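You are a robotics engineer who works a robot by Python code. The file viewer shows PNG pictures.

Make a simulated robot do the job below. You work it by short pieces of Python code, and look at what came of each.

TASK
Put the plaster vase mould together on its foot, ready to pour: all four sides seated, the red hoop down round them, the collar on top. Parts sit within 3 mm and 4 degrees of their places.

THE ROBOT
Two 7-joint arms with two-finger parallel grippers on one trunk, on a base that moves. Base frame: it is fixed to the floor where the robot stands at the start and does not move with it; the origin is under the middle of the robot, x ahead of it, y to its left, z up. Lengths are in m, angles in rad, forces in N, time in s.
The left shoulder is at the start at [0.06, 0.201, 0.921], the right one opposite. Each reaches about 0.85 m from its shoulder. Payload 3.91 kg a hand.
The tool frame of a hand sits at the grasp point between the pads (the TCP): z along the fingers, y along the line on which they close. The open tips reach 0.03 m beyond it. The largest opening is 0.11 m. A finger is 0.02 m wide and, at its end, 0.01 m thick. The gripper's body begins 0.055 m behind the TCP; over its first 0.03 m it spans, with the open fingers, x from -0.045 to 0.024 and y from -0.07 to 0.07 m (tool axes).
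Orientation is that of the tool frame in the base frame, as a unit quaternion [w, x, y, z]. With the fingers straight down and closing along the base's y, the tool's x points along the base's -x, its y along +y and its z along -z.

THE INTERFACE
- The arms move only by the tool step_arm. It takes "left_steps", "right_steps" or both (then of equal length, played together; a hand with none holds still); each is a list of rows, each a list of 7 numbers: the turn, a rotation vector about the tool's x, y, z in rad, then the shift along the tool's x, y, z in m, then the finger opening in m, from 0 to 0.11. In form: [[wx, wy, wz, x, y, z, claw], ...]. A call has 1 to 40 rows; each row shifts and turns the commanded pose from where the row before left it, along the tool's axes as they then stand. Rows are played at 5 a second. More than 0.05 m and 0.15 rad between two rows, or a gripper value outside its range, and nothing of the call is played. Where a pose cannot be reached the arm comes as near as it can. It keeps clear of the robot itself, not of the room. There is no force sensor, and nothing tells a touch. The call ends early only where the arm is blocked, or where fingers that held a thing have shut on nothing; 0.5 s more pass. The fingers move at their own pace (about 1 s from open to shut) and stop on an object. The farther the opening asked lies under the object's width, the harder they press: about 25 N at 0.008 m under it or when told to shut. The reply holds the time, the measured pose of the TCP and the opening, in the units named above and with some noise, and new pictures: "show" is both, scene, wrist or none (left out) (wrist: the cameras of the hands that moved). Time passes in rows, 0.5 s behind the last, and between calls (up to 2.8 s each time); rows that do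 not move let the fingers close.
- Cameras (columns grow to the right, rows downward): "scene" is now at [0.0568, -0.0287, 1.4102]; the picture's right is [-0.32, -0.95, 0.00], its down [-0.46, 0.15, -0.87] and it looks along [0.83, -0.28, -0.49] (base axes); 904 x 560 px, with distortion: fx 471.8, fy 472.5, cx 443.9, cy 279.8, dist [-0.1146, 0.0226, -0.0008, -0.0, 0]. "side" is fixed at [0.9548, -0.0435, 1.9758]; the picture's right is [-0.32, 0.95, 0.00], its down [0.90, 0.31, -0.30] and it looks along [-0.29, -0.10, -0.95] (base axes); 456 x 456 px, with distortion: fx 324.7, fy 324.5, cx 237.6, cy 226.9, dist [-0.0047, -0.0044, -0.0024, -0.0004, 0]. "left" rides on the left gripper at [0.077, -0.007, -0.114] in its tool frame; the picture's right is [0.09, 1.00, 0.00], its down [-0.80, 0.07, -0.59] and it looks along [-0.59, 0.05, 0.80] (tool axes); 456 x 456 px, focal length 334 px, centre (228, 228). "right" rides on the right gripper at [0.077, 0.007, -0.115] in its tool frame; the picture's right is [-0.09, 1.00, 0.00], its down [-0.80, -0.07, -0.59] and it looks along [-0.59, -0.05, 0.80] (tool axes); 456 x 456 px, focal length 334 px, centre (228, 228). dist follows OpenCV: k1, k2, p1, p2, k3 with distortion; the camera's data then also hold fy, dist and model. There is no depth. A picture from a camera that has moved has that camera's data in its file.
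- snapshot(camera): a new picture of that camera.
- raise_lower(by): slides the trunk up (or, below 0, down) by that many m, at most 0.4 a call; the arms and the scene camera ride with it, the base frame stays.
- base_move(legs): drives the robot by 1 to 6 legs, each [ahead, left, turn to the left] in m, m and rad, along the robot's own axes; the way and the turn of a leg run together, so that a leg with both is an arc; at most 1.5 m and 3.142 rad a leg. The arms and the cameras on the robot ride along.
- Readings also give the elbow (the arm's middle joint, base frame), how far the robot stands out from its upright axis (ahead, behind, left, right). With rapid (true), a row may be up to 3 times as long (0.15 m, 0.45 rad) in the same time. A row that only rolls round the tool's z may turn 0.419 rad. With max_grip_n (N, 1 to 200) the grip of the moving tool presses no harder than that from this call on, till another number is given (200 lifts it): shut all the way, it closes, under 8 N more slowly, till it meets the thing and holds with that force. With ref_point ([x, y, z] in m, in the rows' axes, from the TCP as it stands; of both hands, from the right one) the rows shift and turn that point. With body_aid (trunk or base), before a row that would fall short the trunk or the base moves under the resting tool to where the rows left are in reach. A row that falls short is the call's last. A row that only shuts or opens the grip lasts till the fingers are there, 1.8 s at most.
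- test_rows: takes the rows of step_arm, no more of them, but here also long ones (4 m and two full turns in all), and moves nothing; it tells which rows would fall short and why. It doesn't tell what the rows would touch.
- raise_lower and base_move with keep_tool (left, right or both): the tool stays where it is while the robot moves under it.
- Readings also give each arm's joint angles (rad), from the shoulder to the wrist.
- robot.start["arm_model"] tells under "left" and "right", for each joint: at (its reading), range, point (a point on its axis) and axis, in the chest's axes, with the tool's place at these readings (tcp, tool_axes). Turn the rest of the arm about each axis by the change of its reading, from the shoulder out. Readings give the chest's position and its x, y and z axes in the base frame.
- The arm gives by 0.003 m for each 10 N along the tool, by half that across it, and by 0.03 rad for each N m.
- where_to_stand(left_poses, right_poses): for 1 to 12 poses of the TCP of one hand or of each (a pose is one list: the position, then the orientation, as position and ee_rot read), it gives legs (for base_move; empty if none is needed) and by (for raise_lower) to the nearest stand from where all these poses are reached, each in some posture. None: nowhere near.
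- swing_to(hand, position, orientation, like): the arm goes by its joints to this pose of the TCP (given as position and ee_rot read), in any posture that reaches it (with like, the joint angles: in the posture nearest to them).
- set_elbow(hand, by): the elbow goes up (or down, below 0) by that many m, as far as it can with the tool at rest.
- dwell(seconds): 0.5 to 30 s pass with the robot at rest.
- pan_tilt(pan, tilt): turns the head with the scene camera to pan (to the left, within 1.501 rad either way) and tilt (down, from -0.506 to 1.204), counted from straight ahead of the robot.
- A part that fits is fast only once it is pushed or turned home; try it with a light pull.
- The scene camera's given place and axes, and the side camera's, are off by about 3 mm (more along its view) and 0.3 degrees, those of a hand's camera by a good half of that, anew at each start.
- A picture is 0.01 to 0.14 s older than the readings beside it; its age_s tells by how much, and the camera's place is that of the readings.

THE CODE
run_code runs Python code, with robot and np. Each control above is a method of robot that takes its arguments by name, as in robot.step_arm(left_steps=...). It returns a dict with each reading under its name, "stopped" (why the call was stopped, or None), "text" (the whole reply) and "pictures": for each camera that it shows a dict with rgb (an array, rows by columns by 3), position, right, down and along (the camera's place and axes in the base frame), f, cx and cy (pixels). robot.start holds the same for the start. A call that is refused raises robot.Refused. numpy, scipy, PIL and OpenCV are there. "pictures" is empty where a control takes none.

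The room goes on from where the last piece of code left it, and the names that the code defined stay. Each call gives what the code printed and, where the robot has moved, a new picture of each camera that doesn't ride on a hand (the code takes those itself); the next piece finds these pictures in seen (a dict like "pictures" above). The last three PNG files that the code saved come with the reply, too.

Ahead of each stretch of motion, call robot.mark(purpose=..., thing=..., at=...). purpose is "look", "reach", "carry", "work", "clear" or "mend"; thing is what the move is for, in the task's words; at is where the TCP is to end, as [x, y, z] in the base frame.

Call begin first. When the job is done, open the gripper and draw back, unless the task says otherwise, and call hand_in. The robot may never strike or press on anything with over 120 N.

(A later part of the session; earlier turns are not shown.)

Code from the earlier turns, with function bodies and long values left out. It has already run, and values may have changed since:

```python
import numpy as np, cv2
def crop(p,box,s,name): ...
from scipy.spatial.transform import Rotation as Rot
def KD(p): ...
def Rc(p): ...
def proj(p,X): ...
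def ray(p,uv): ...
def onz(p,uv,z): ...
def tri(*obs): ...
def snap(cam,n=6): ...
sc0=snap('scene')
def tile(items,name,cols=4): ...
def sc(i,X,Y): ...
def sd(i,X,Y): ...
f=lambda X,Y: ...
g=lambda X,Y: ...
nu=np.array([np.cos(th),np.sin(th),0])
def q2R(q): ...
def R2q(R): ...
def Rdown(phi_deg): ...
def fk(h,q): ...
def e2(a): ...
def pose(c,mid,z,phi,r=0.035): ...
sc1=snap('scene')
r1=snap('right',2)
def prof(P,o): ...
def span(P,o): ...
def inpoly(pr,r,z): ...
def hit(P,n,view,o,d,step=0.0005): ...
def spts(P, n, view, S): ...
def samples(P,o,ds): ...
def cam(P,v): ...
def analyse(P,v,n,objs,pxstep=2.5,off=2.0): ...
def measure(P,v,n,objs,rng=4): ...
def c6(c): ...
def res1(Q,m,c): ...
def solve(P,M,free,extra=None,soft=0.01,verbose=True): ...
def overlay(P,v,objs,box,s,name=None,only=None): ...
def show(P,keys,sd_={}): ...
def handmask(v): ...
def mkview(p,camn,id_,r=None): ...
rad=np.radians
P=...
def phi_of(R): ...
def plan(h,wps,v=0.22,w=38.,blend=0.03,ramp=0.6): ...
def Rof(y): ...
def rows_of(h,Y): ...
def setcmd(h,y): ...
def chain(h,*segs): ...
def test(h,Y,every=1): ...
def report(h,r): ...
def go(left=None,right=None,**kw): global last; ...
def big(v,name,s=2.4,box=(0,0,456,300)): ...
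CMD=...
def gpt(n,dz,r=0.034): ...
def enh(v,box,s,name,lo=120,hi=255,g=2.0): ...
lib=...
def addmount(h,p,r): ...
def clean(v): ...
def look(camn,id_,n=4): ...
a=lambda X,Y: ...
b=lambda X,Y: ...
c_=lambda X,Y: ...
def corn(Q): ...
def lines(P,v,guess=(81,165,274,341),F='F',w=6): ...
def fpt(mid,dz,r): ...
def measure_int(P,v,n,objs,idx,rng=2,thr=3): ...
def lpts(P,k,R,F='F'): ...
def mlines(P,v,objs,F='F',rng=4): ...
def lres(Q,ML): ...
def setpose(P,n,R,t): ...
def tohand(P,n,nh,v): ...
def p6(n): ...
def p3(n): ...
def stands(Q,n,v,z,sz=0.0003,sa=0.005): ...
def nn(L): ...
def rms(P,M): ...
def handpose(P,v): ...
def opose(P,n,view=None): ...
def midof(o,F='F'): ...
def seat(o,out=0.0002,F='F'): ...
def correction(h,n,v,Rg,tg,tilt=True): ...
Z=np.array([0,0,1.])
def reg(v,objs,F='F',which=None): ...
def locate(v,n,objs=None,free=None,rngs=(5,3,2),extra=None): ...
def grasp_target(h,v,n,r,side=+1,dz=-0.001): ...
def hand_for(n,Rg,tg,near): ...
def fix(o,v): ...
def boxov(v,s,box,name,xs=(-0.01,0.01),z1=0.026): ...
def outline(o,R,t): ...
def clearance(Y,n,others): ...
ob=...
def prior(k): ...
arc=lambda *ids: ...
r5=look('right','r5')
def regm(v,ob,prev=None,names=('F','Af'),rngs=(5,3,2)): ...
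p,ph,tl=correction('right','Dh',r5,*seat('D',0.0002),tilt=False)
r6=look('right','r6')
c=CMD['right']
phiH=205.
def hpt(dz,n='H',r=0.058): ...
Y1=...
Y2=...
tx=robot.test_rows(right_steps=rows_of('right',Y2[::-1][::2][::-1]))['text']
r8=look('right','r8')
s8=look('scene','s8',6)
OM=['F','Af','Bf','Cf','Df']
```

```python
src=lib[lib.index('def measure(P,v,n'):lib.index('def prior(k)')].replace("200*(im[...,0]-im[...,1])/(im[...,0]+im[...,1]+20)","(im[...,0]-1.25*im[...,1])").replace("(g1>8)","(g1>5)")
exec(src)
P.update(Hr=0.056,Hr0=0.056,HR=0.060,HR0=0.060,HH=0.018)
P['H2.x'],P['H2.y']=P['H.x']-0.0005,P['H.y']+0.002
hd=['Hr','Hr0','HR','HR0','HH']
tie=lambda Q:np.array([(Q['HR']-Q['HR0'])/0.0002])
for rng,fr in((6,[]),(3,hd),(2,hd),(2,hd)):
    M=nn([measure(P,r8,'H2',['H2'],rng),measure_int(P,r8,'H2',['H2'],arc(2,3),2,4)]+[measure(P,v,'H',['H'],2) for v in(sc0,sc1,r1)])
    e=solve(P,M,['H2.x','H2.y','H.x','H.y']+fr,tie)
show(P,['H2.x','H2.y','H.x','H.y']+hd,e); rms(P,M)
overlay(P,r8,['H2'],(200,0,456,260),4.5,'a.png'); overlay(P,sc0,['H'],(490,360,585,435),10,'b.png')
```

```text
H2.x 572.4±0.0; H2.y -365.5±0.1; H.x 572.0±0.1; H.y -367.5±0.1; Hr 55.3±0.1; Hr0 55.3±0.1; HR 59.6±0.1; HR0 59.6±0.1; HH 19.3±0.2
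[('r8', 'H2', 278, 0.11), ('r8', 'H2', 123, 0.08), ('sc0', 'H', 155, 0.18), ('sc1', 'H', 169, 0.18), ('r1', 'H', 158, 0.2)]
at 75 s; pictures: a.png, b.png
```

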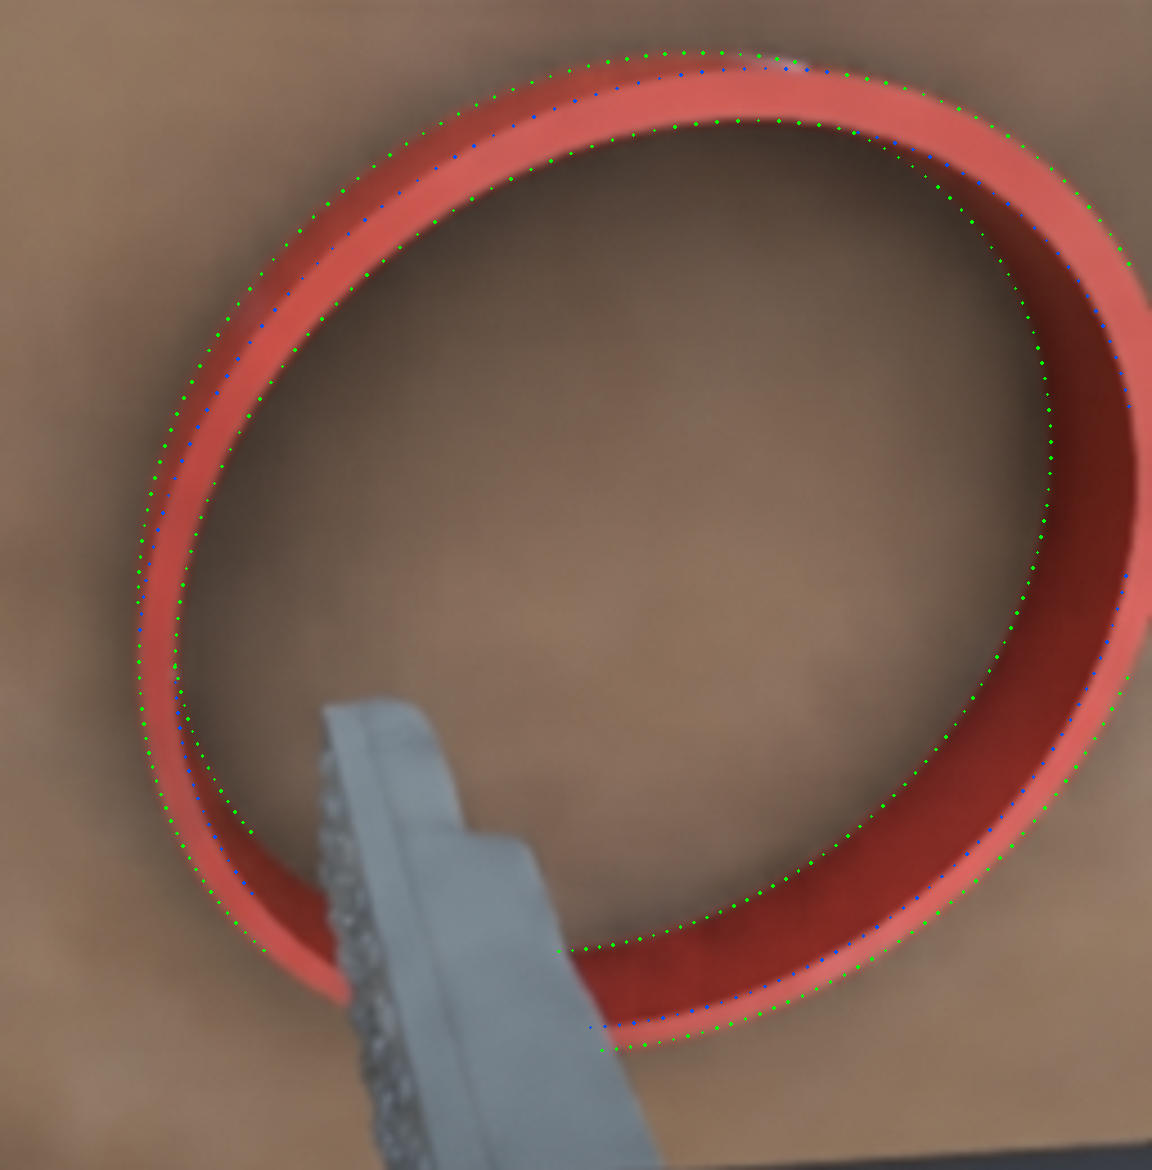

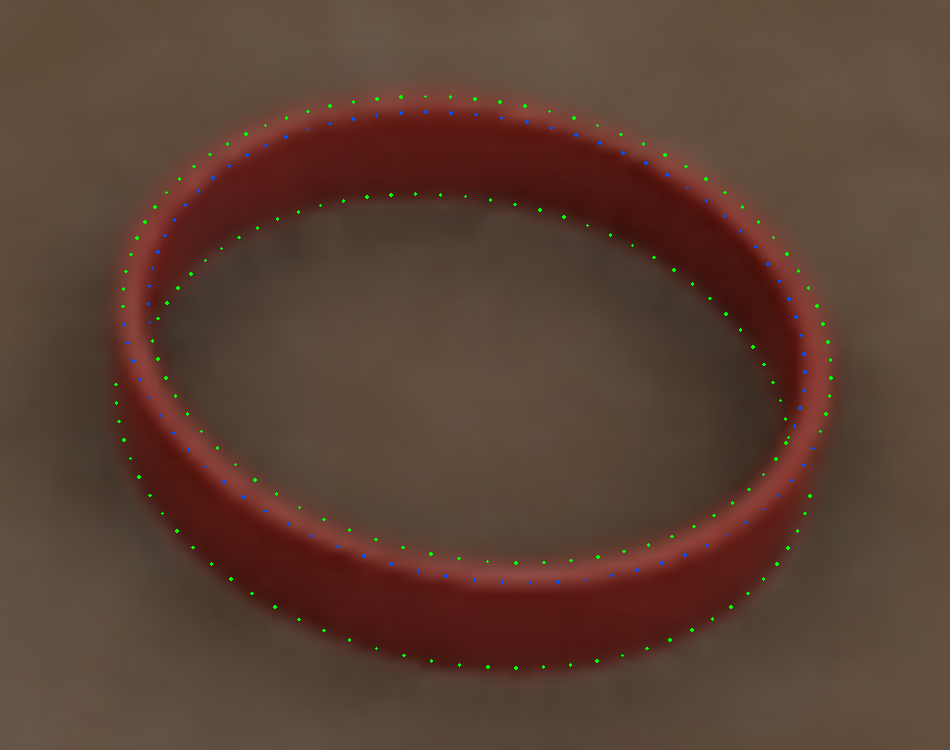

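```python
Rh,th_=handpose(P,r8); c=CMD['right']
g=hpt(-0.008,'H2',0.056)-0.0008*e2(phiH); print(np.round(1000*(g-th_),1))
p=c['p']+g-th_; p[2]=g[2]-0.0007
go(right=chain('right',([(p,phiH,0.022)],dict(v=0.08,ramp=0.4)),('grip',0.0)))
r9=look('right','r9'); P['H2.m']=0; tohand(P,'H2','Hh',r9); show(P,p6('Hh'))
def fithoop(v,objs,n='Hh',rngs=(6,3,2),soft=0.01):
    fr=[n+'.'+k for k in 'xyzab']
    for rng in rngs:
        M=nn([measure(P,v,n,objs,rng)]+([measure_int(P,v,n,objs,arc(2,3),2,4)] if rng<4 else [])); e=solve(P,M,fr,soft=soft)
    show(P,fr,e); rms(P,M); return M
fithoop(r9,['Hh'])
overlay(P,r9,['Hh'],(150,0,456,285),3.6,'a.png')
```

```text
[ -0.    3.9 -40.1]
right t 76.6 stopped None pos [0.5975, -0.4169, 0.8785] err mm [ 0.6 -0.8  0.9] rot err deg [ 0.16 -0.2  -0.04] open 0.0042 
  q [0.592, 0.609, 0.353, 2.288, -1.312, 0.546, 0.211] elbow [0.4636, -0.5131, 1.3489] chest [0.3631, -0.0721, 1.1251]
r9 tcp by camera [ 0.5965 -0.4167  0.8791] minus cmd mm [-0.4 -0.6  1.5] rot [ 0.14 -0.19 -0.02]
Hh.x 0.4±0.0; Hh.y -56.6±0.0; Hh.z -38.6±0.0; Hh.m 155.0±0.0; Hh.a 0.0±0.0; Hh.b -0.2±0.0
Hh.x 0.6±0.1; Hh.y -57.1±0.1; Hh.z -37.9±0.2; Hh.a 0.3±0.1; Hh.b -0.4±0.1
[('r9', 'Hh', 159, 0.12), ('r9', 'Hh', 53, 0.16)]
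at 77 s; pictures: scene, side, a.png
```

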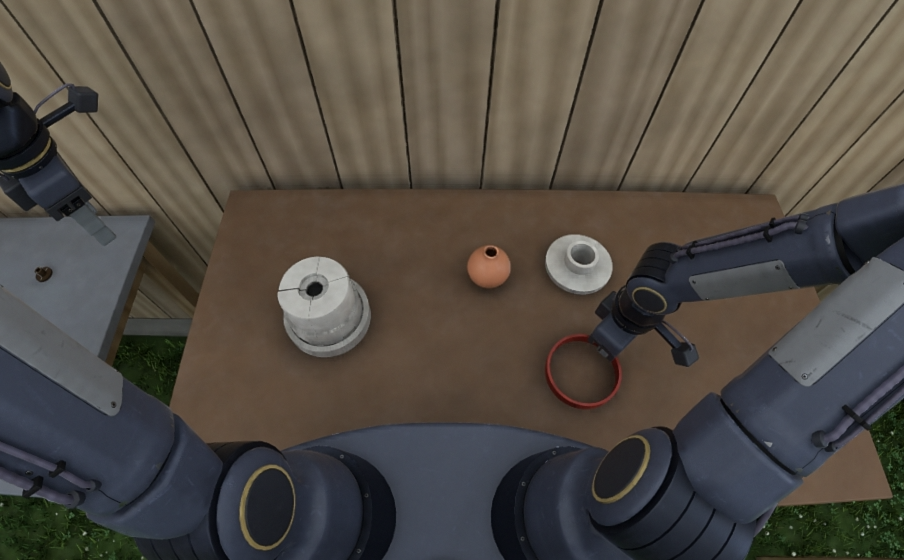

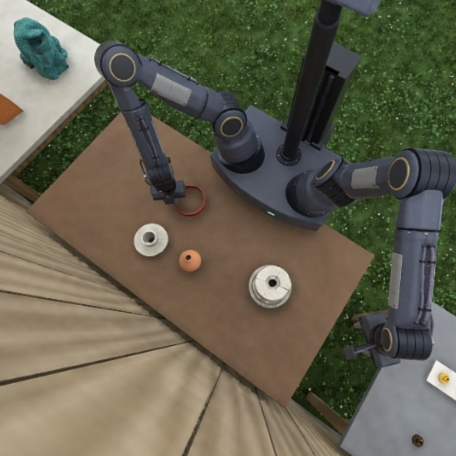

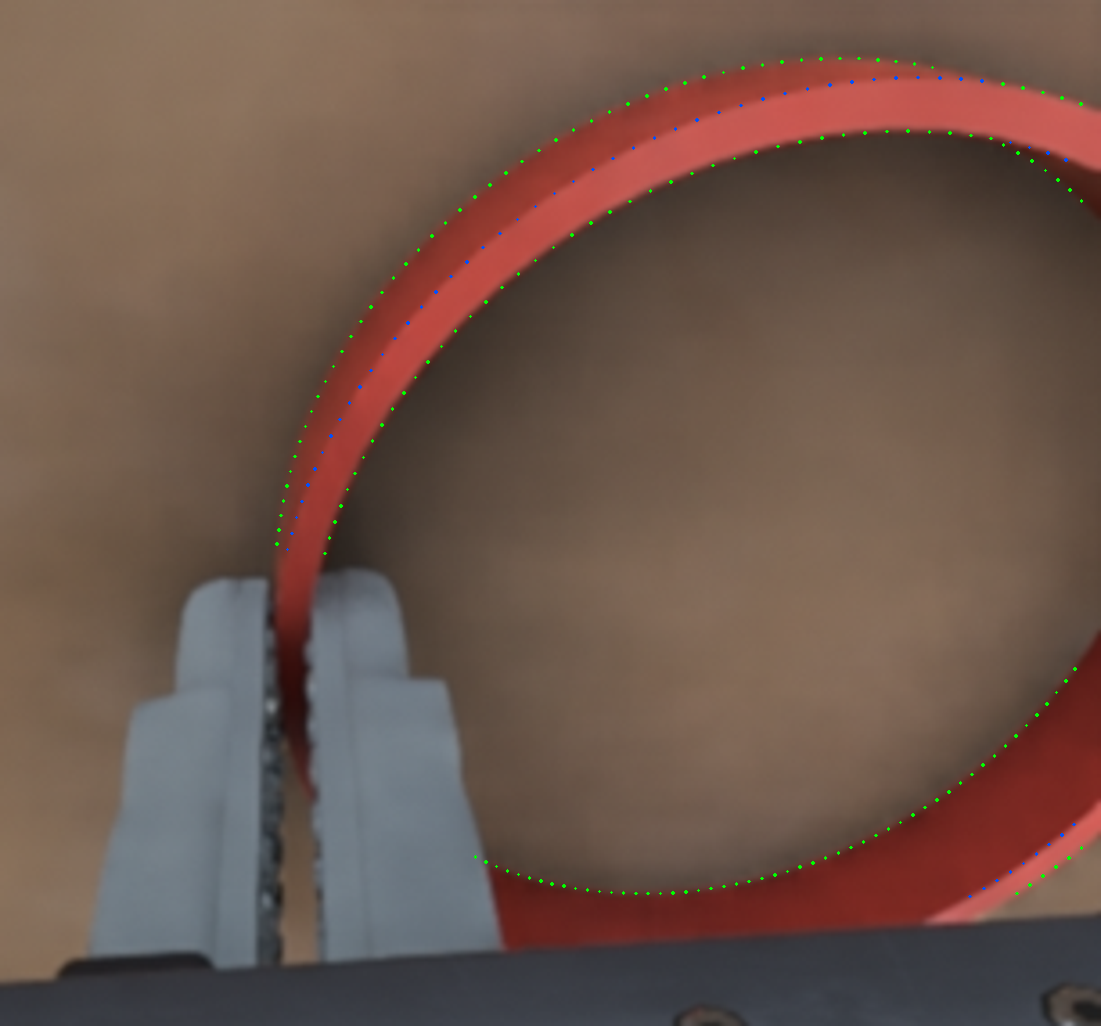

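```python
c=CMD['right']; ztop=P['zT']+P['Fh']+P['H']
Mc=np.array([np.mean([P[n+'.x'] for n in OM[1:]]),np.mean([P[n+'.y'] for n in OM[1:]]),ztop]); print(Mc)
pg=Mc-Rot.from_rotvec([0,0,rad(phiH)]).apply([P['Hh.x'],P['Hh.y'],P['Hh.z']])
Y=plan('right',[(c['p']+0.06*Z+0.012*nu,phiH,0.0),(0.5*(c['p']+pg)*[1,1,0]+(pg[2]+0.03)*Z,phiH,0.0),(pg+0.035*Z,phiH,0.0),(pg+0.018*Z,phiH,0.0)],v=[0.12,0.17,0.17,0.07],blend=0.03,ramp=0.5)
tx=robot.test_rows(right_steps=rows_of('right',Y))['text']; print(len(Y),tx)
if 'every row is in reach' in tx:
    robot.mark(purpose='carry',thing='red hoop',at=(pg-0.01*Z).tolist())
    go(right=Y)
    r10=look('right','r10'); s10=look('scene','s10',6)
    overlay(P,r10,OM+['Hh'],(150,0,456,285),3.6,'a.png'); overlay(P,s10,OM,(255,235,385,365),8,'b.png')
```

```text
[0.7839 0.0137 0.9509]
20 every row is in reach
right t 81.5 stopped None pos [0.8083, -0.0369, 1.0072] err mm [-0.2  0.9  0.5] rot err deg [-0.16  0.2  -0.04] open 0.0042 
  q [-0.438, 1.122, 0.632, 1.323, -0.846, 1.264, 0.574] elbow [0.6453, -0.2907, 1.3103] chest [0.3634, -0.0717, 1.1273]
r10 tcp by camera [ 0.8087 -0.0373  1.0083] minus cmd mm [0.1 0.5 1.5] rot [-0.05  0.08  0.01]
at 82 s; pictures: scene, side, a.png, b.png
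```

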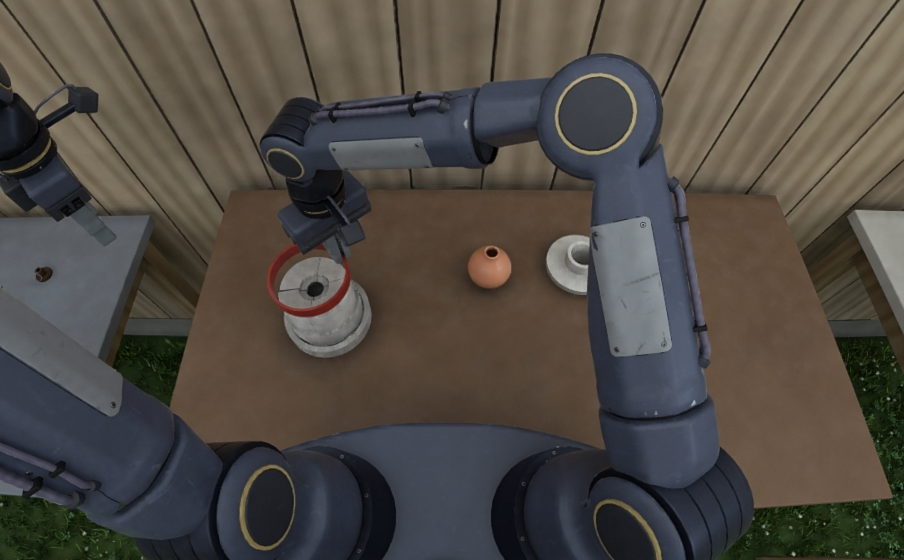

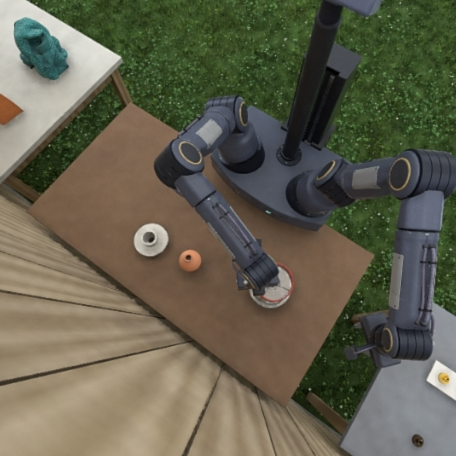

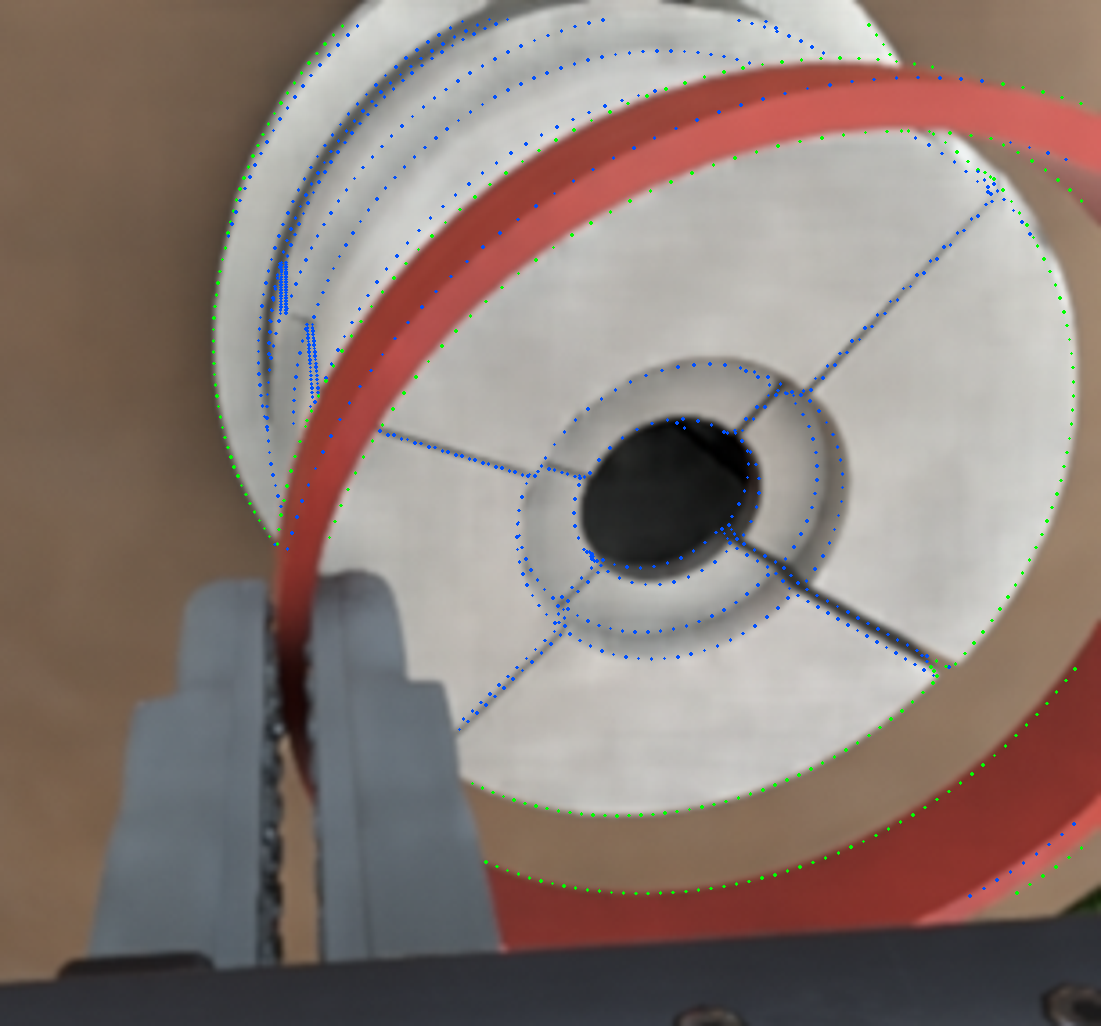

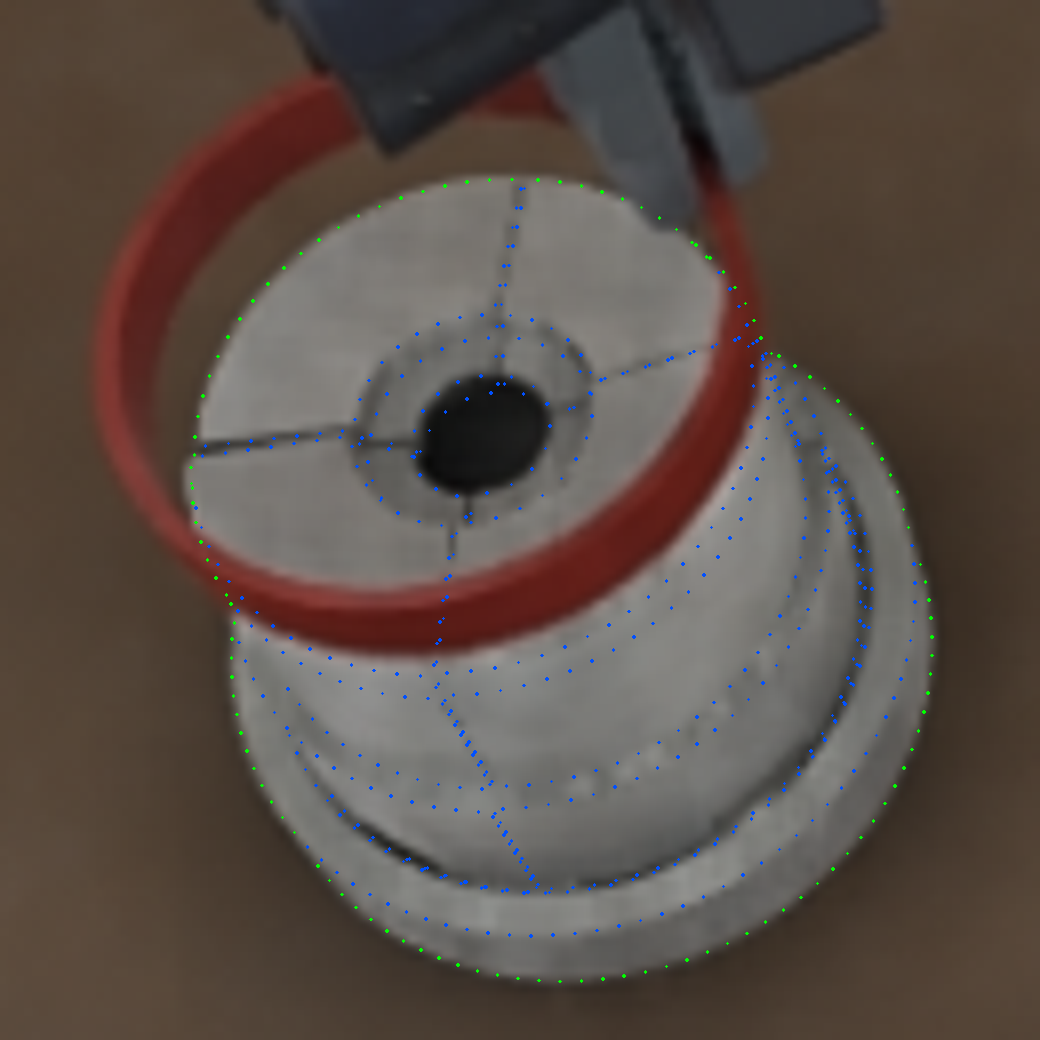

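```python
ob=OM+['Hh']
regm(r10,ob,names=OM); Mh=fithoop(r10,ob,rngs=(3,2))
correction('right','Hh',r10,Rot.from_rotvec([0,0,rad(phiH)+P['Hh.m']]).as_matrix(),Mc)
R,t=opose(P,'Hh',r10); setpose(P,'Hw',R,t); show(P,p6('Hw'))
m=np.zeros((560,904),np.uint8); cv2.fillPoly(m,[np.array([(285,225),(292,246),(303,258),(320,250),(334,268),(356,263),(380,240)],np.int32)],1); s10['mask']=m>0
for rng in(3,2):
    M=nn([measure(P,s10,n,OM+['Hw'],rng) for n in OM]); solve(P,M,c6('s10'))
fithoop(s10,OM+['Hw'],'Hw',(3,2)); print(Mc)
overlay(P,r10,ob,(150,0,456,285),3.6,'a.png')
```

```text
r10.w0 -2.5±1.3; r10.w1 -0.3±1.5; r10.w2 -0.4±1.7; r10.t0 -0.5±0.3; r10.t1 0.8±0.3; r10.t2 1.0±0.2
[('r10', 'F', 52, 0.12), ('r10', 'Af', 44, 0.46), ('r10', 'Bf', 2, 0.25), ('r10', 'Cf', 45, 0.29), ('r10', 'Df', 6, 0.74), ('r10', 'F', 39, 0.22), ('r10', 'Af', 17, 0.29), ('r10', 'Bf', 10, 0.43), ('r10', 'Cf', 13, 0.5), ('r10', 'Df', 18, 0.59)]
Hh.x 0.1±0.1; Hh.y -57.1±0.1; Hh.z -38.9±0.2; Hh.a 0.6±0.1; Hh.b -0.1±0.1
[('r10', 'Hh', 158, 0.17), ('r10', 'Hh', 47, 0.25)]
shift mm [ -1.5  -1.1 -18.5] rot deg [ 0.68 -0.06 -0.01]
Hw.x 785.3±0.0; Hw.y 14.3±0.0; Hw.z 968.8±0.0; Hw.m 0.0±0.0; Hw.a -0.7±0.0; Hw.b 0.1±0.0
Hw.x 784.5±1.3; Hw.y 14.3±0.5; Hw.z 970.1±2.1; Hw.a -0.3±0.6; Hw.b -0.3±0.4
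[('s10', 'Hw', 132, 0.13), ('s10', 'Hw', 30, 0.1)]
[0.7839 0.0137 0.9509]
at 82 s; pictures: a.png
```

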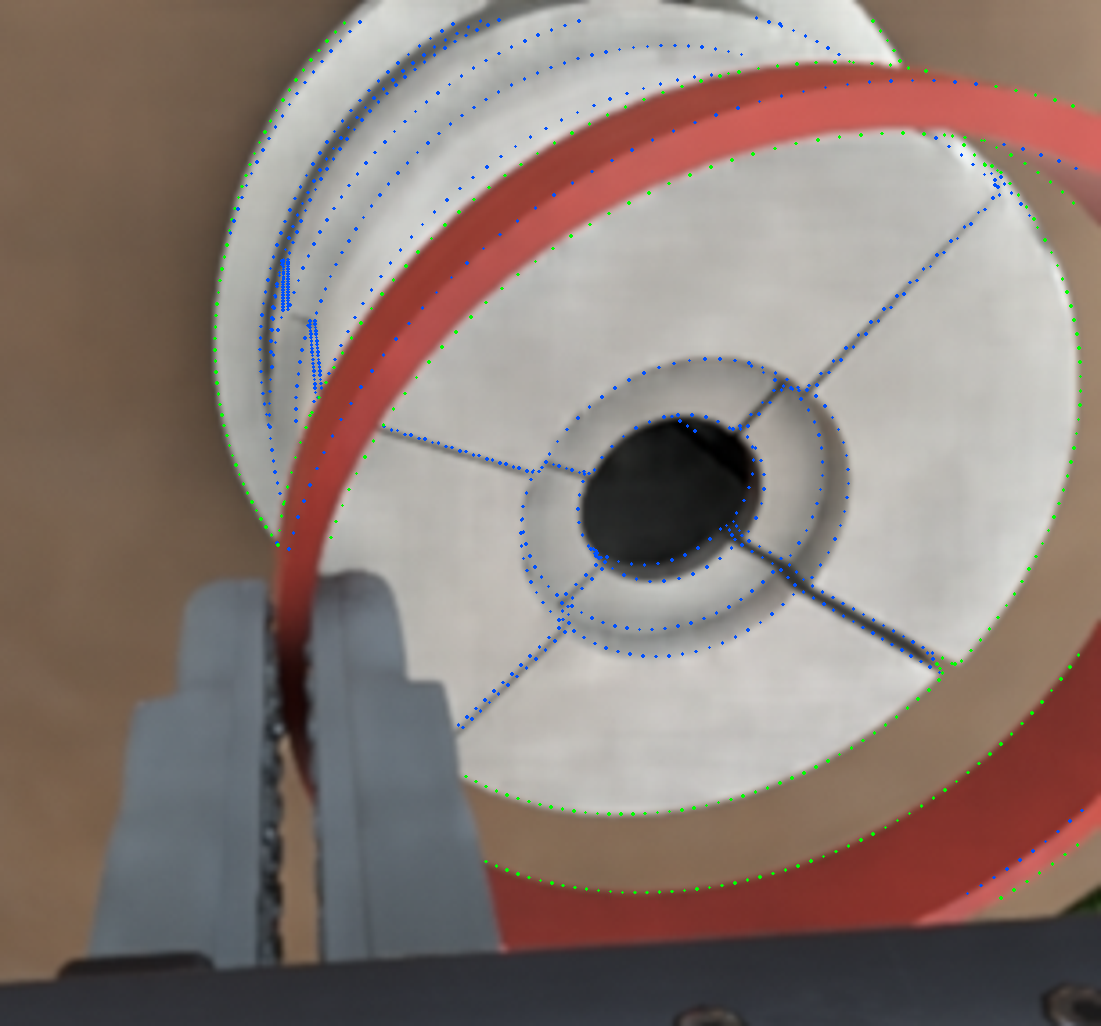

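```python
c=CMD['right']; p=c['p']+np.array([-0.0010,-0.0007,-0.0187]); tl=np.array([rad(0.35),0])
go(right=plan('right',[(p+0.006*Z,phiH,0.0,tl),(p-0.004*Z,phiH,0.0,tl)],v=0.02,ramp=0.3,blend=0))
r11=look('right','r11'); s11=look('scene','s11',4)
big(r11,'a.png',3.6,(150,0,456,285)); crop(s11,(255,235,385,365),8,'b.png')
regm(r11,ob,r10,names=OM); fithoop(r11,ob,rngs=(3,2))
_=correction('right','Hh',r11,Rot.from_rotvec([0,0,rad(phiH)+P['Hh.m']]).as_matrix(),Mc,tilt=False)
```

```text
right t 83.3 stopped None pos [0.8081, -0.0401, 0.9844] err mm [ 0.6 -1.6  0.4] rot err deg [-0.26  0.14 -0.04] open 0.0042 
  q [-0.428, 1.148, 0.609, 1.349, -0.864, 1.206, 0.586] elbow [0.6525, -0.2902, 1.3016] chest [0.3634, -0.0717, 1.1273]
r11 tcp by camera [ 0.8087 -0.0384  0.9844] minus cmd mm [1.1 0.1 0.4] rot [-0.16 -0.02  0.01]
r11.w0 -1.5±1.3; r11.w1 -0.9±1.5; r11.w2 -0.6±1.6; r11.t0 -0.1±0.3; r11.t1 0.4±0.3; r11.t2 -0.1±0.2
[('r11', 'F', 57, 0.13), ('r11', 'Af', 45, 0.47), ('r11', 'Bf', 1, 0.36), ('r11', 'Cf', 8, 0.24), ('r11', 'Df', 1, 0.35), ('r11', 'F', 45, 0.15), ('r11', 'Af', 17, 0.35), ('r11', 'Bf', 10, 0.71), ('r11', 'Cf', 14, 0.19), ('r11', 'Df', 19, 0.86)]
Hh.x 0.0±0.1; Hh.y -57.2±0.1; Hh.z -39.0±0.2; Hh.a 0.3±0.3; Hh.b -0.0±0.2
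[('r11', 'Hh', 107, 0.2), ('r11', 'Hh', 43, 0.4)]
shift mm [-0.6  0.   5. ] rot deg [ 0.05 -0.   -0.01]
at 83 s; pictures: scene, side, a.png, b.png
```

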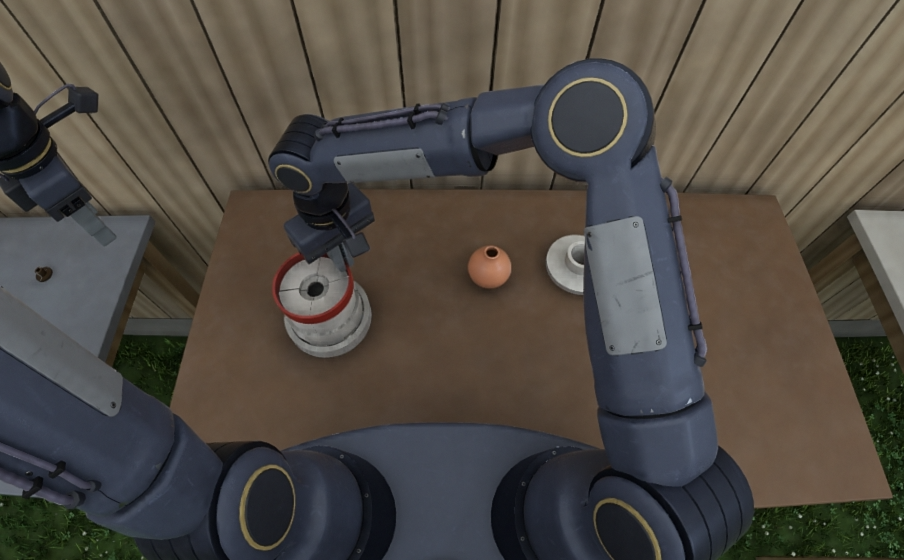

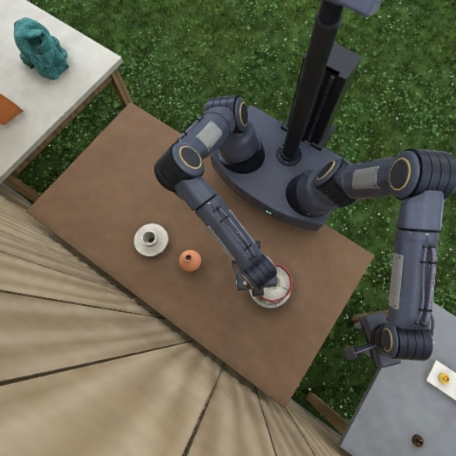

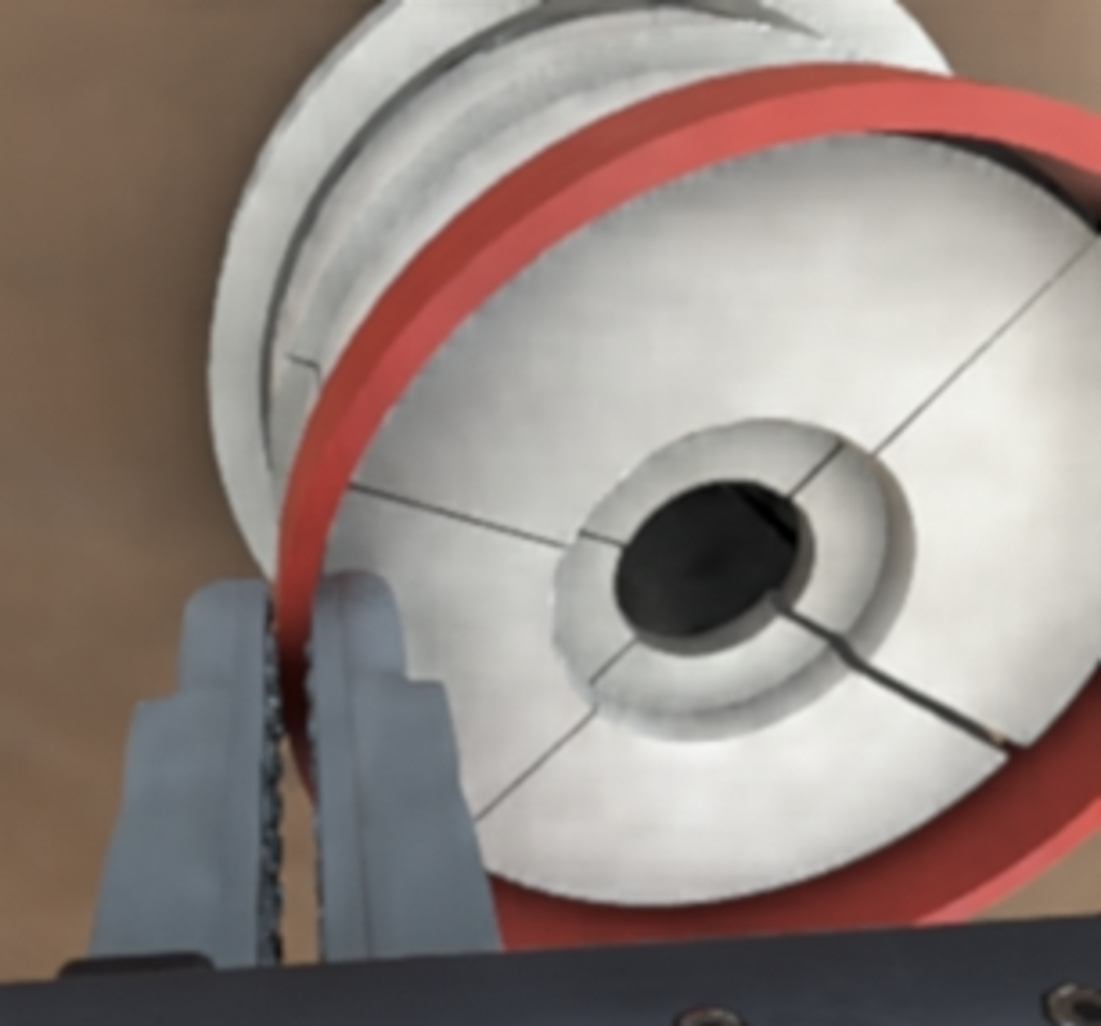

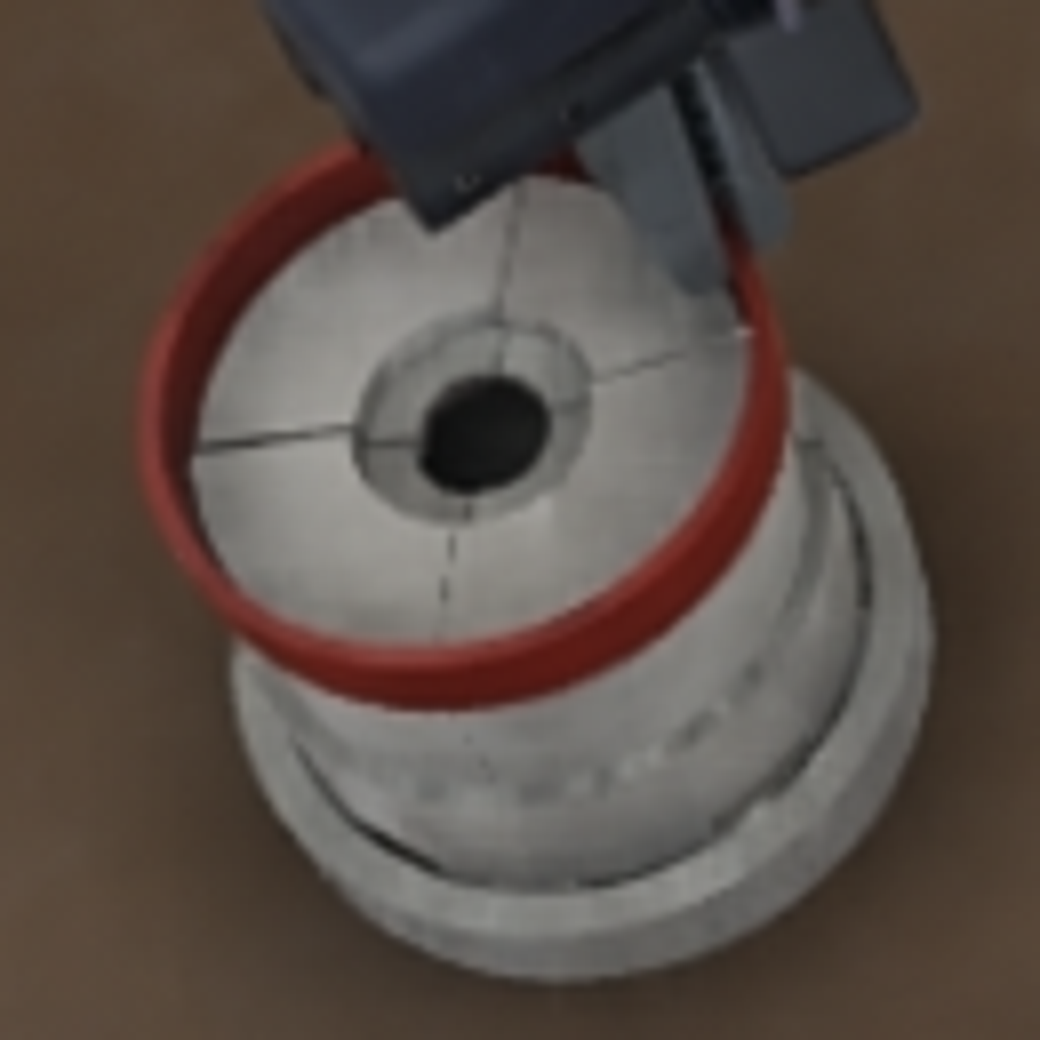

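```python
c=CMD['right']; p=c['p']+np.array([-0.0004,0.0,-0.0058])
go(right=plan('right',[(p,phiH,0.0,c['tilt'])],v=0.012,ramp=0.3,blend=0))
r12=look('right','r12'); s12=look('scene','s12',4)
big(r12,'a.png',3.6,(150,0,456,285)); crop(s12,(255,235,385,365),8,'b.png')
regm(r12,ob,r11,names=OM); fithoop(r12,ob,rngs=(4,2))
_=correction('right','Hh',r12,Rot.from_rotvec([0,0,rad(phiH)+P['Hh.m']]).as_matrix(),Mc,tilt=False)
```

```text
right t 84.2 stopped None pos [0.8079, -0.0395, 0.9819] err mm [ 0.8 -1.   3.7] rot err deg [-0.08 -0.17 -0.04] open 0.0042 
  q [-0.428, 1.152, 0.606, 1.354, -0.869, 1.197, 0.59] elbow [0.6535, -0.2902, 1.3013] chest [0.3632, -0.0718, 1.1275]
r12 tcp by camera [ 0.8074 -0.0393  0.9819] minus cmd mm [ 0.2 -0.8  3.6] rot [-0.11 -0.06 -0.02]
r12.w0 -0.1±1.3; r12.w1 0.3±1.5; r12.w2 1.1±1.6; r12.t0 0.4±0.3; r12.t1 1.2±0.3; r12.t2 0.8±0.2
[('r12', 'F', 55, 0.13), ('r12', 'Af', 46, 0.47), ('r12', 'Bf', 2, 0.12), ('r12', 'Cf', 6, 0.54), ('r12', 'Df', 1, 0.94), ('r12', 'F', 46, 0.18), ('r12', 'Af', 17, 0.44), ('r12', 'Bf', 9, 0.93), ('r12', 'Cf', 14, 0.11), ('r12', 'Df', 19, 0.65)]
Hh.x 0.0±0.1; Hh.y -57.3±0.1; Hh.z -39.0±0.2; Hh.a 0.3±0.3; Hh.b -0.1±0.2
[('r12', 'Hh', 105, 0.19), ('r12', 'Hh', 44, 0.36)]
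shift mm [-0.5  0.2  7.7] rot deg [ 0.1   0.15 -0.02]
at 84 s; pictures: scene, side, a.png, b.png
```

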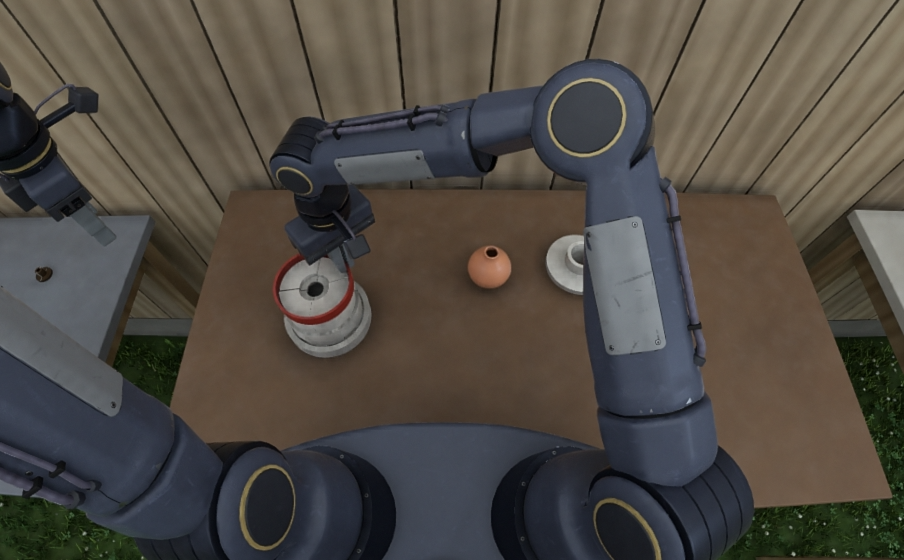

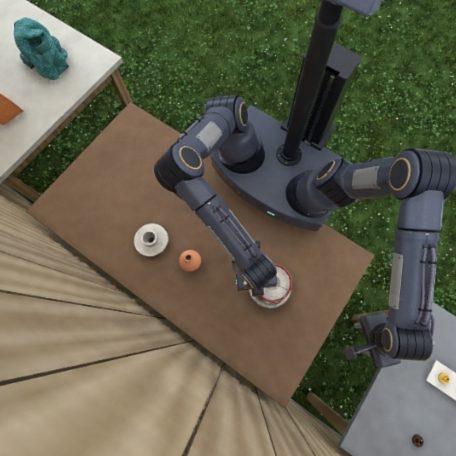

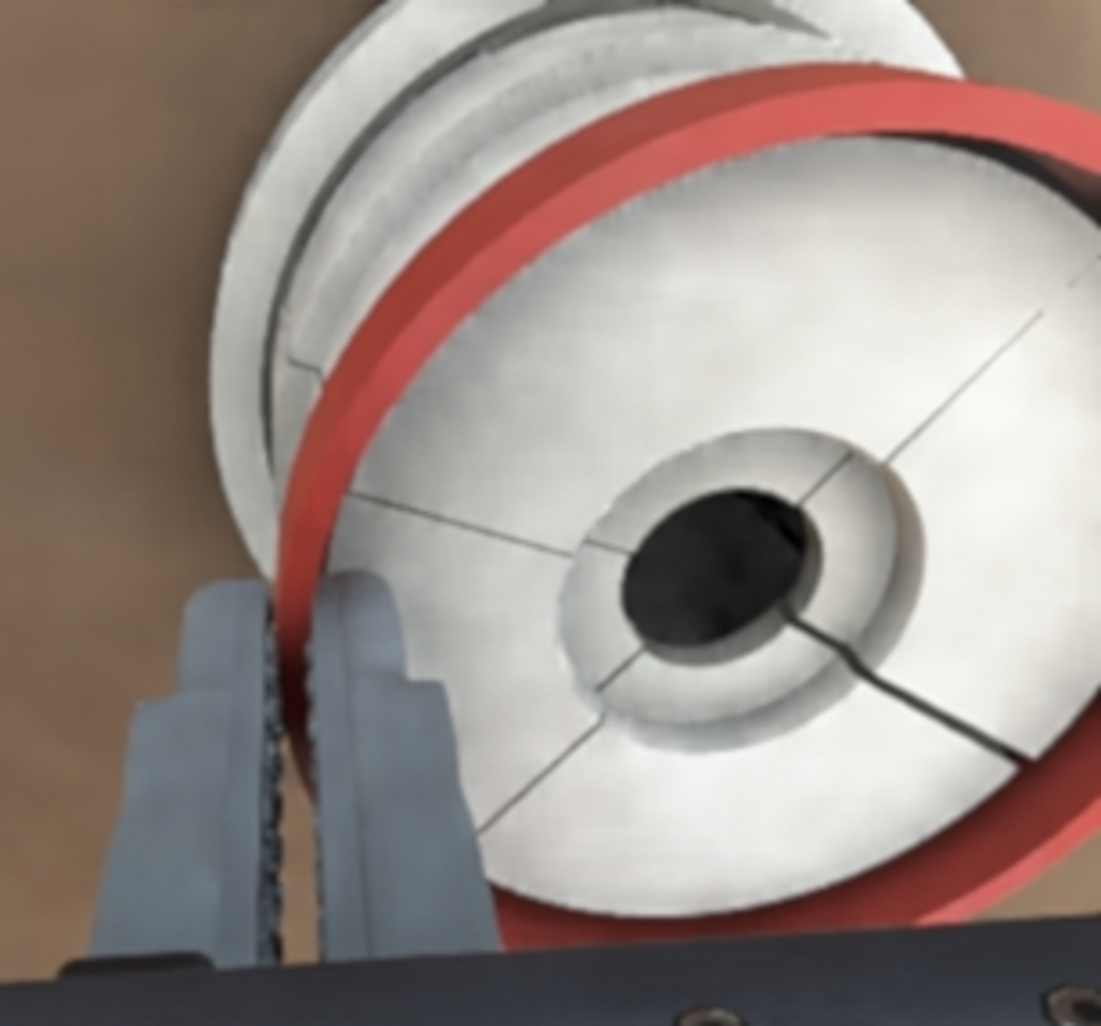

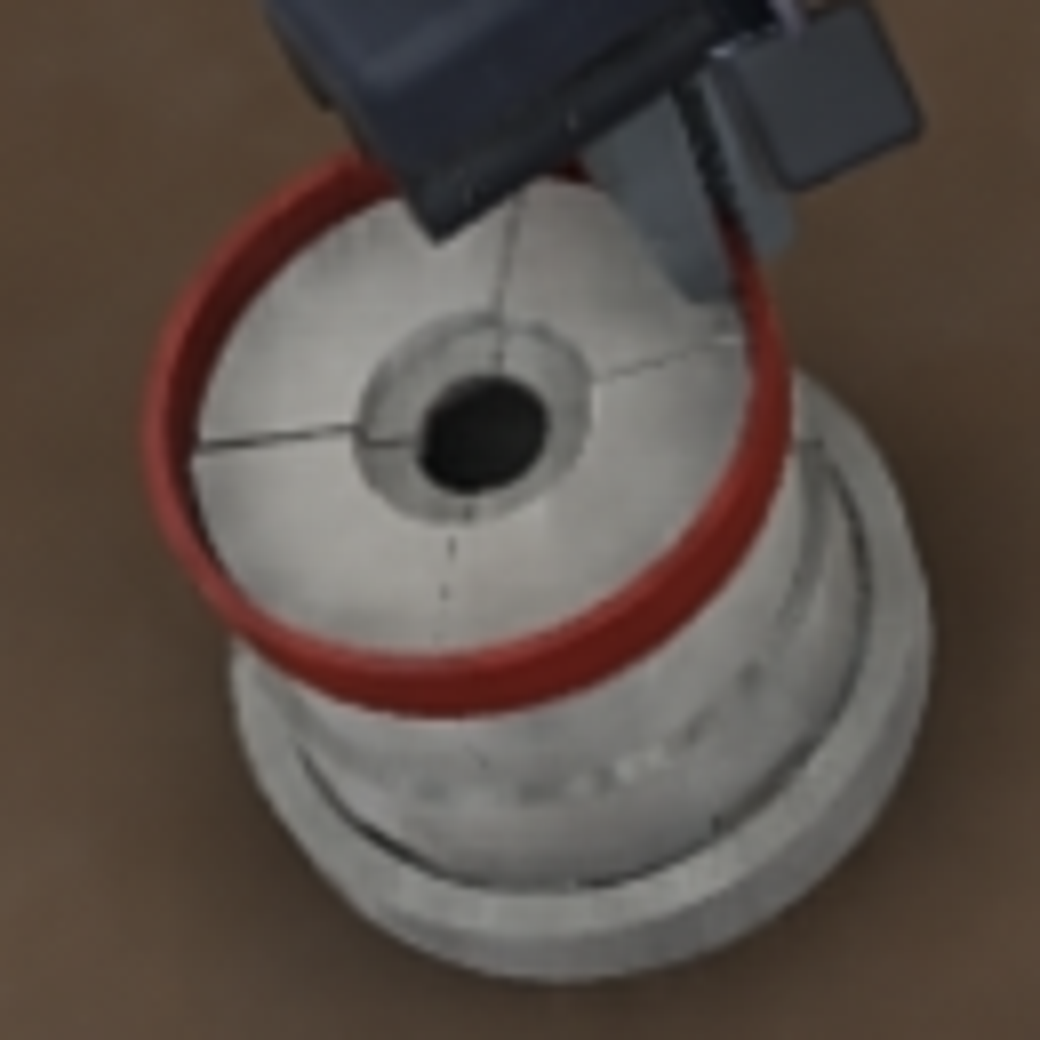

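```python
c=CMD['right']; p=c['p']+0.0038*Z
robot.mark(purpose='clear',thing='red hoop',at=p.tolist())
go(right=chain('right',([(p,phiH,0.0,c['tilt'])],dict(v=0.02,ramp=0.2)),('grip',0.024)))
r13=look('right','r13'); s13=look('scene','s13',6); d13=look('side','d13',4)
big(r13,'a.png',3.6,(150,0,456,285)); crop(s13,(255,235,385,365),8,'b.png')
```

```text
right t 85.3 stopped None pos [0.8074, -0.0393, 0.9834] err mm [ 0.3 -0.8  1.4] rot err deg [-0.21 -0.09 -0.04] open 0.024 
  q [-0.429, 1.148, 0.606, 1.354, -0.866, 1.201, 0.59] elbow [0.6511, -0.2883, 1.2998] chest [0.3633, -0.0717, 1.1274]
r13 tcp by camera [ 0.8064 -0.0382  0.983 ] minus cmd mm [-0.8  0.3  1. ] rot [-0.18 -0.05 -0.02]
at 85 s; pictures: scene, side, a.png, b.png
```

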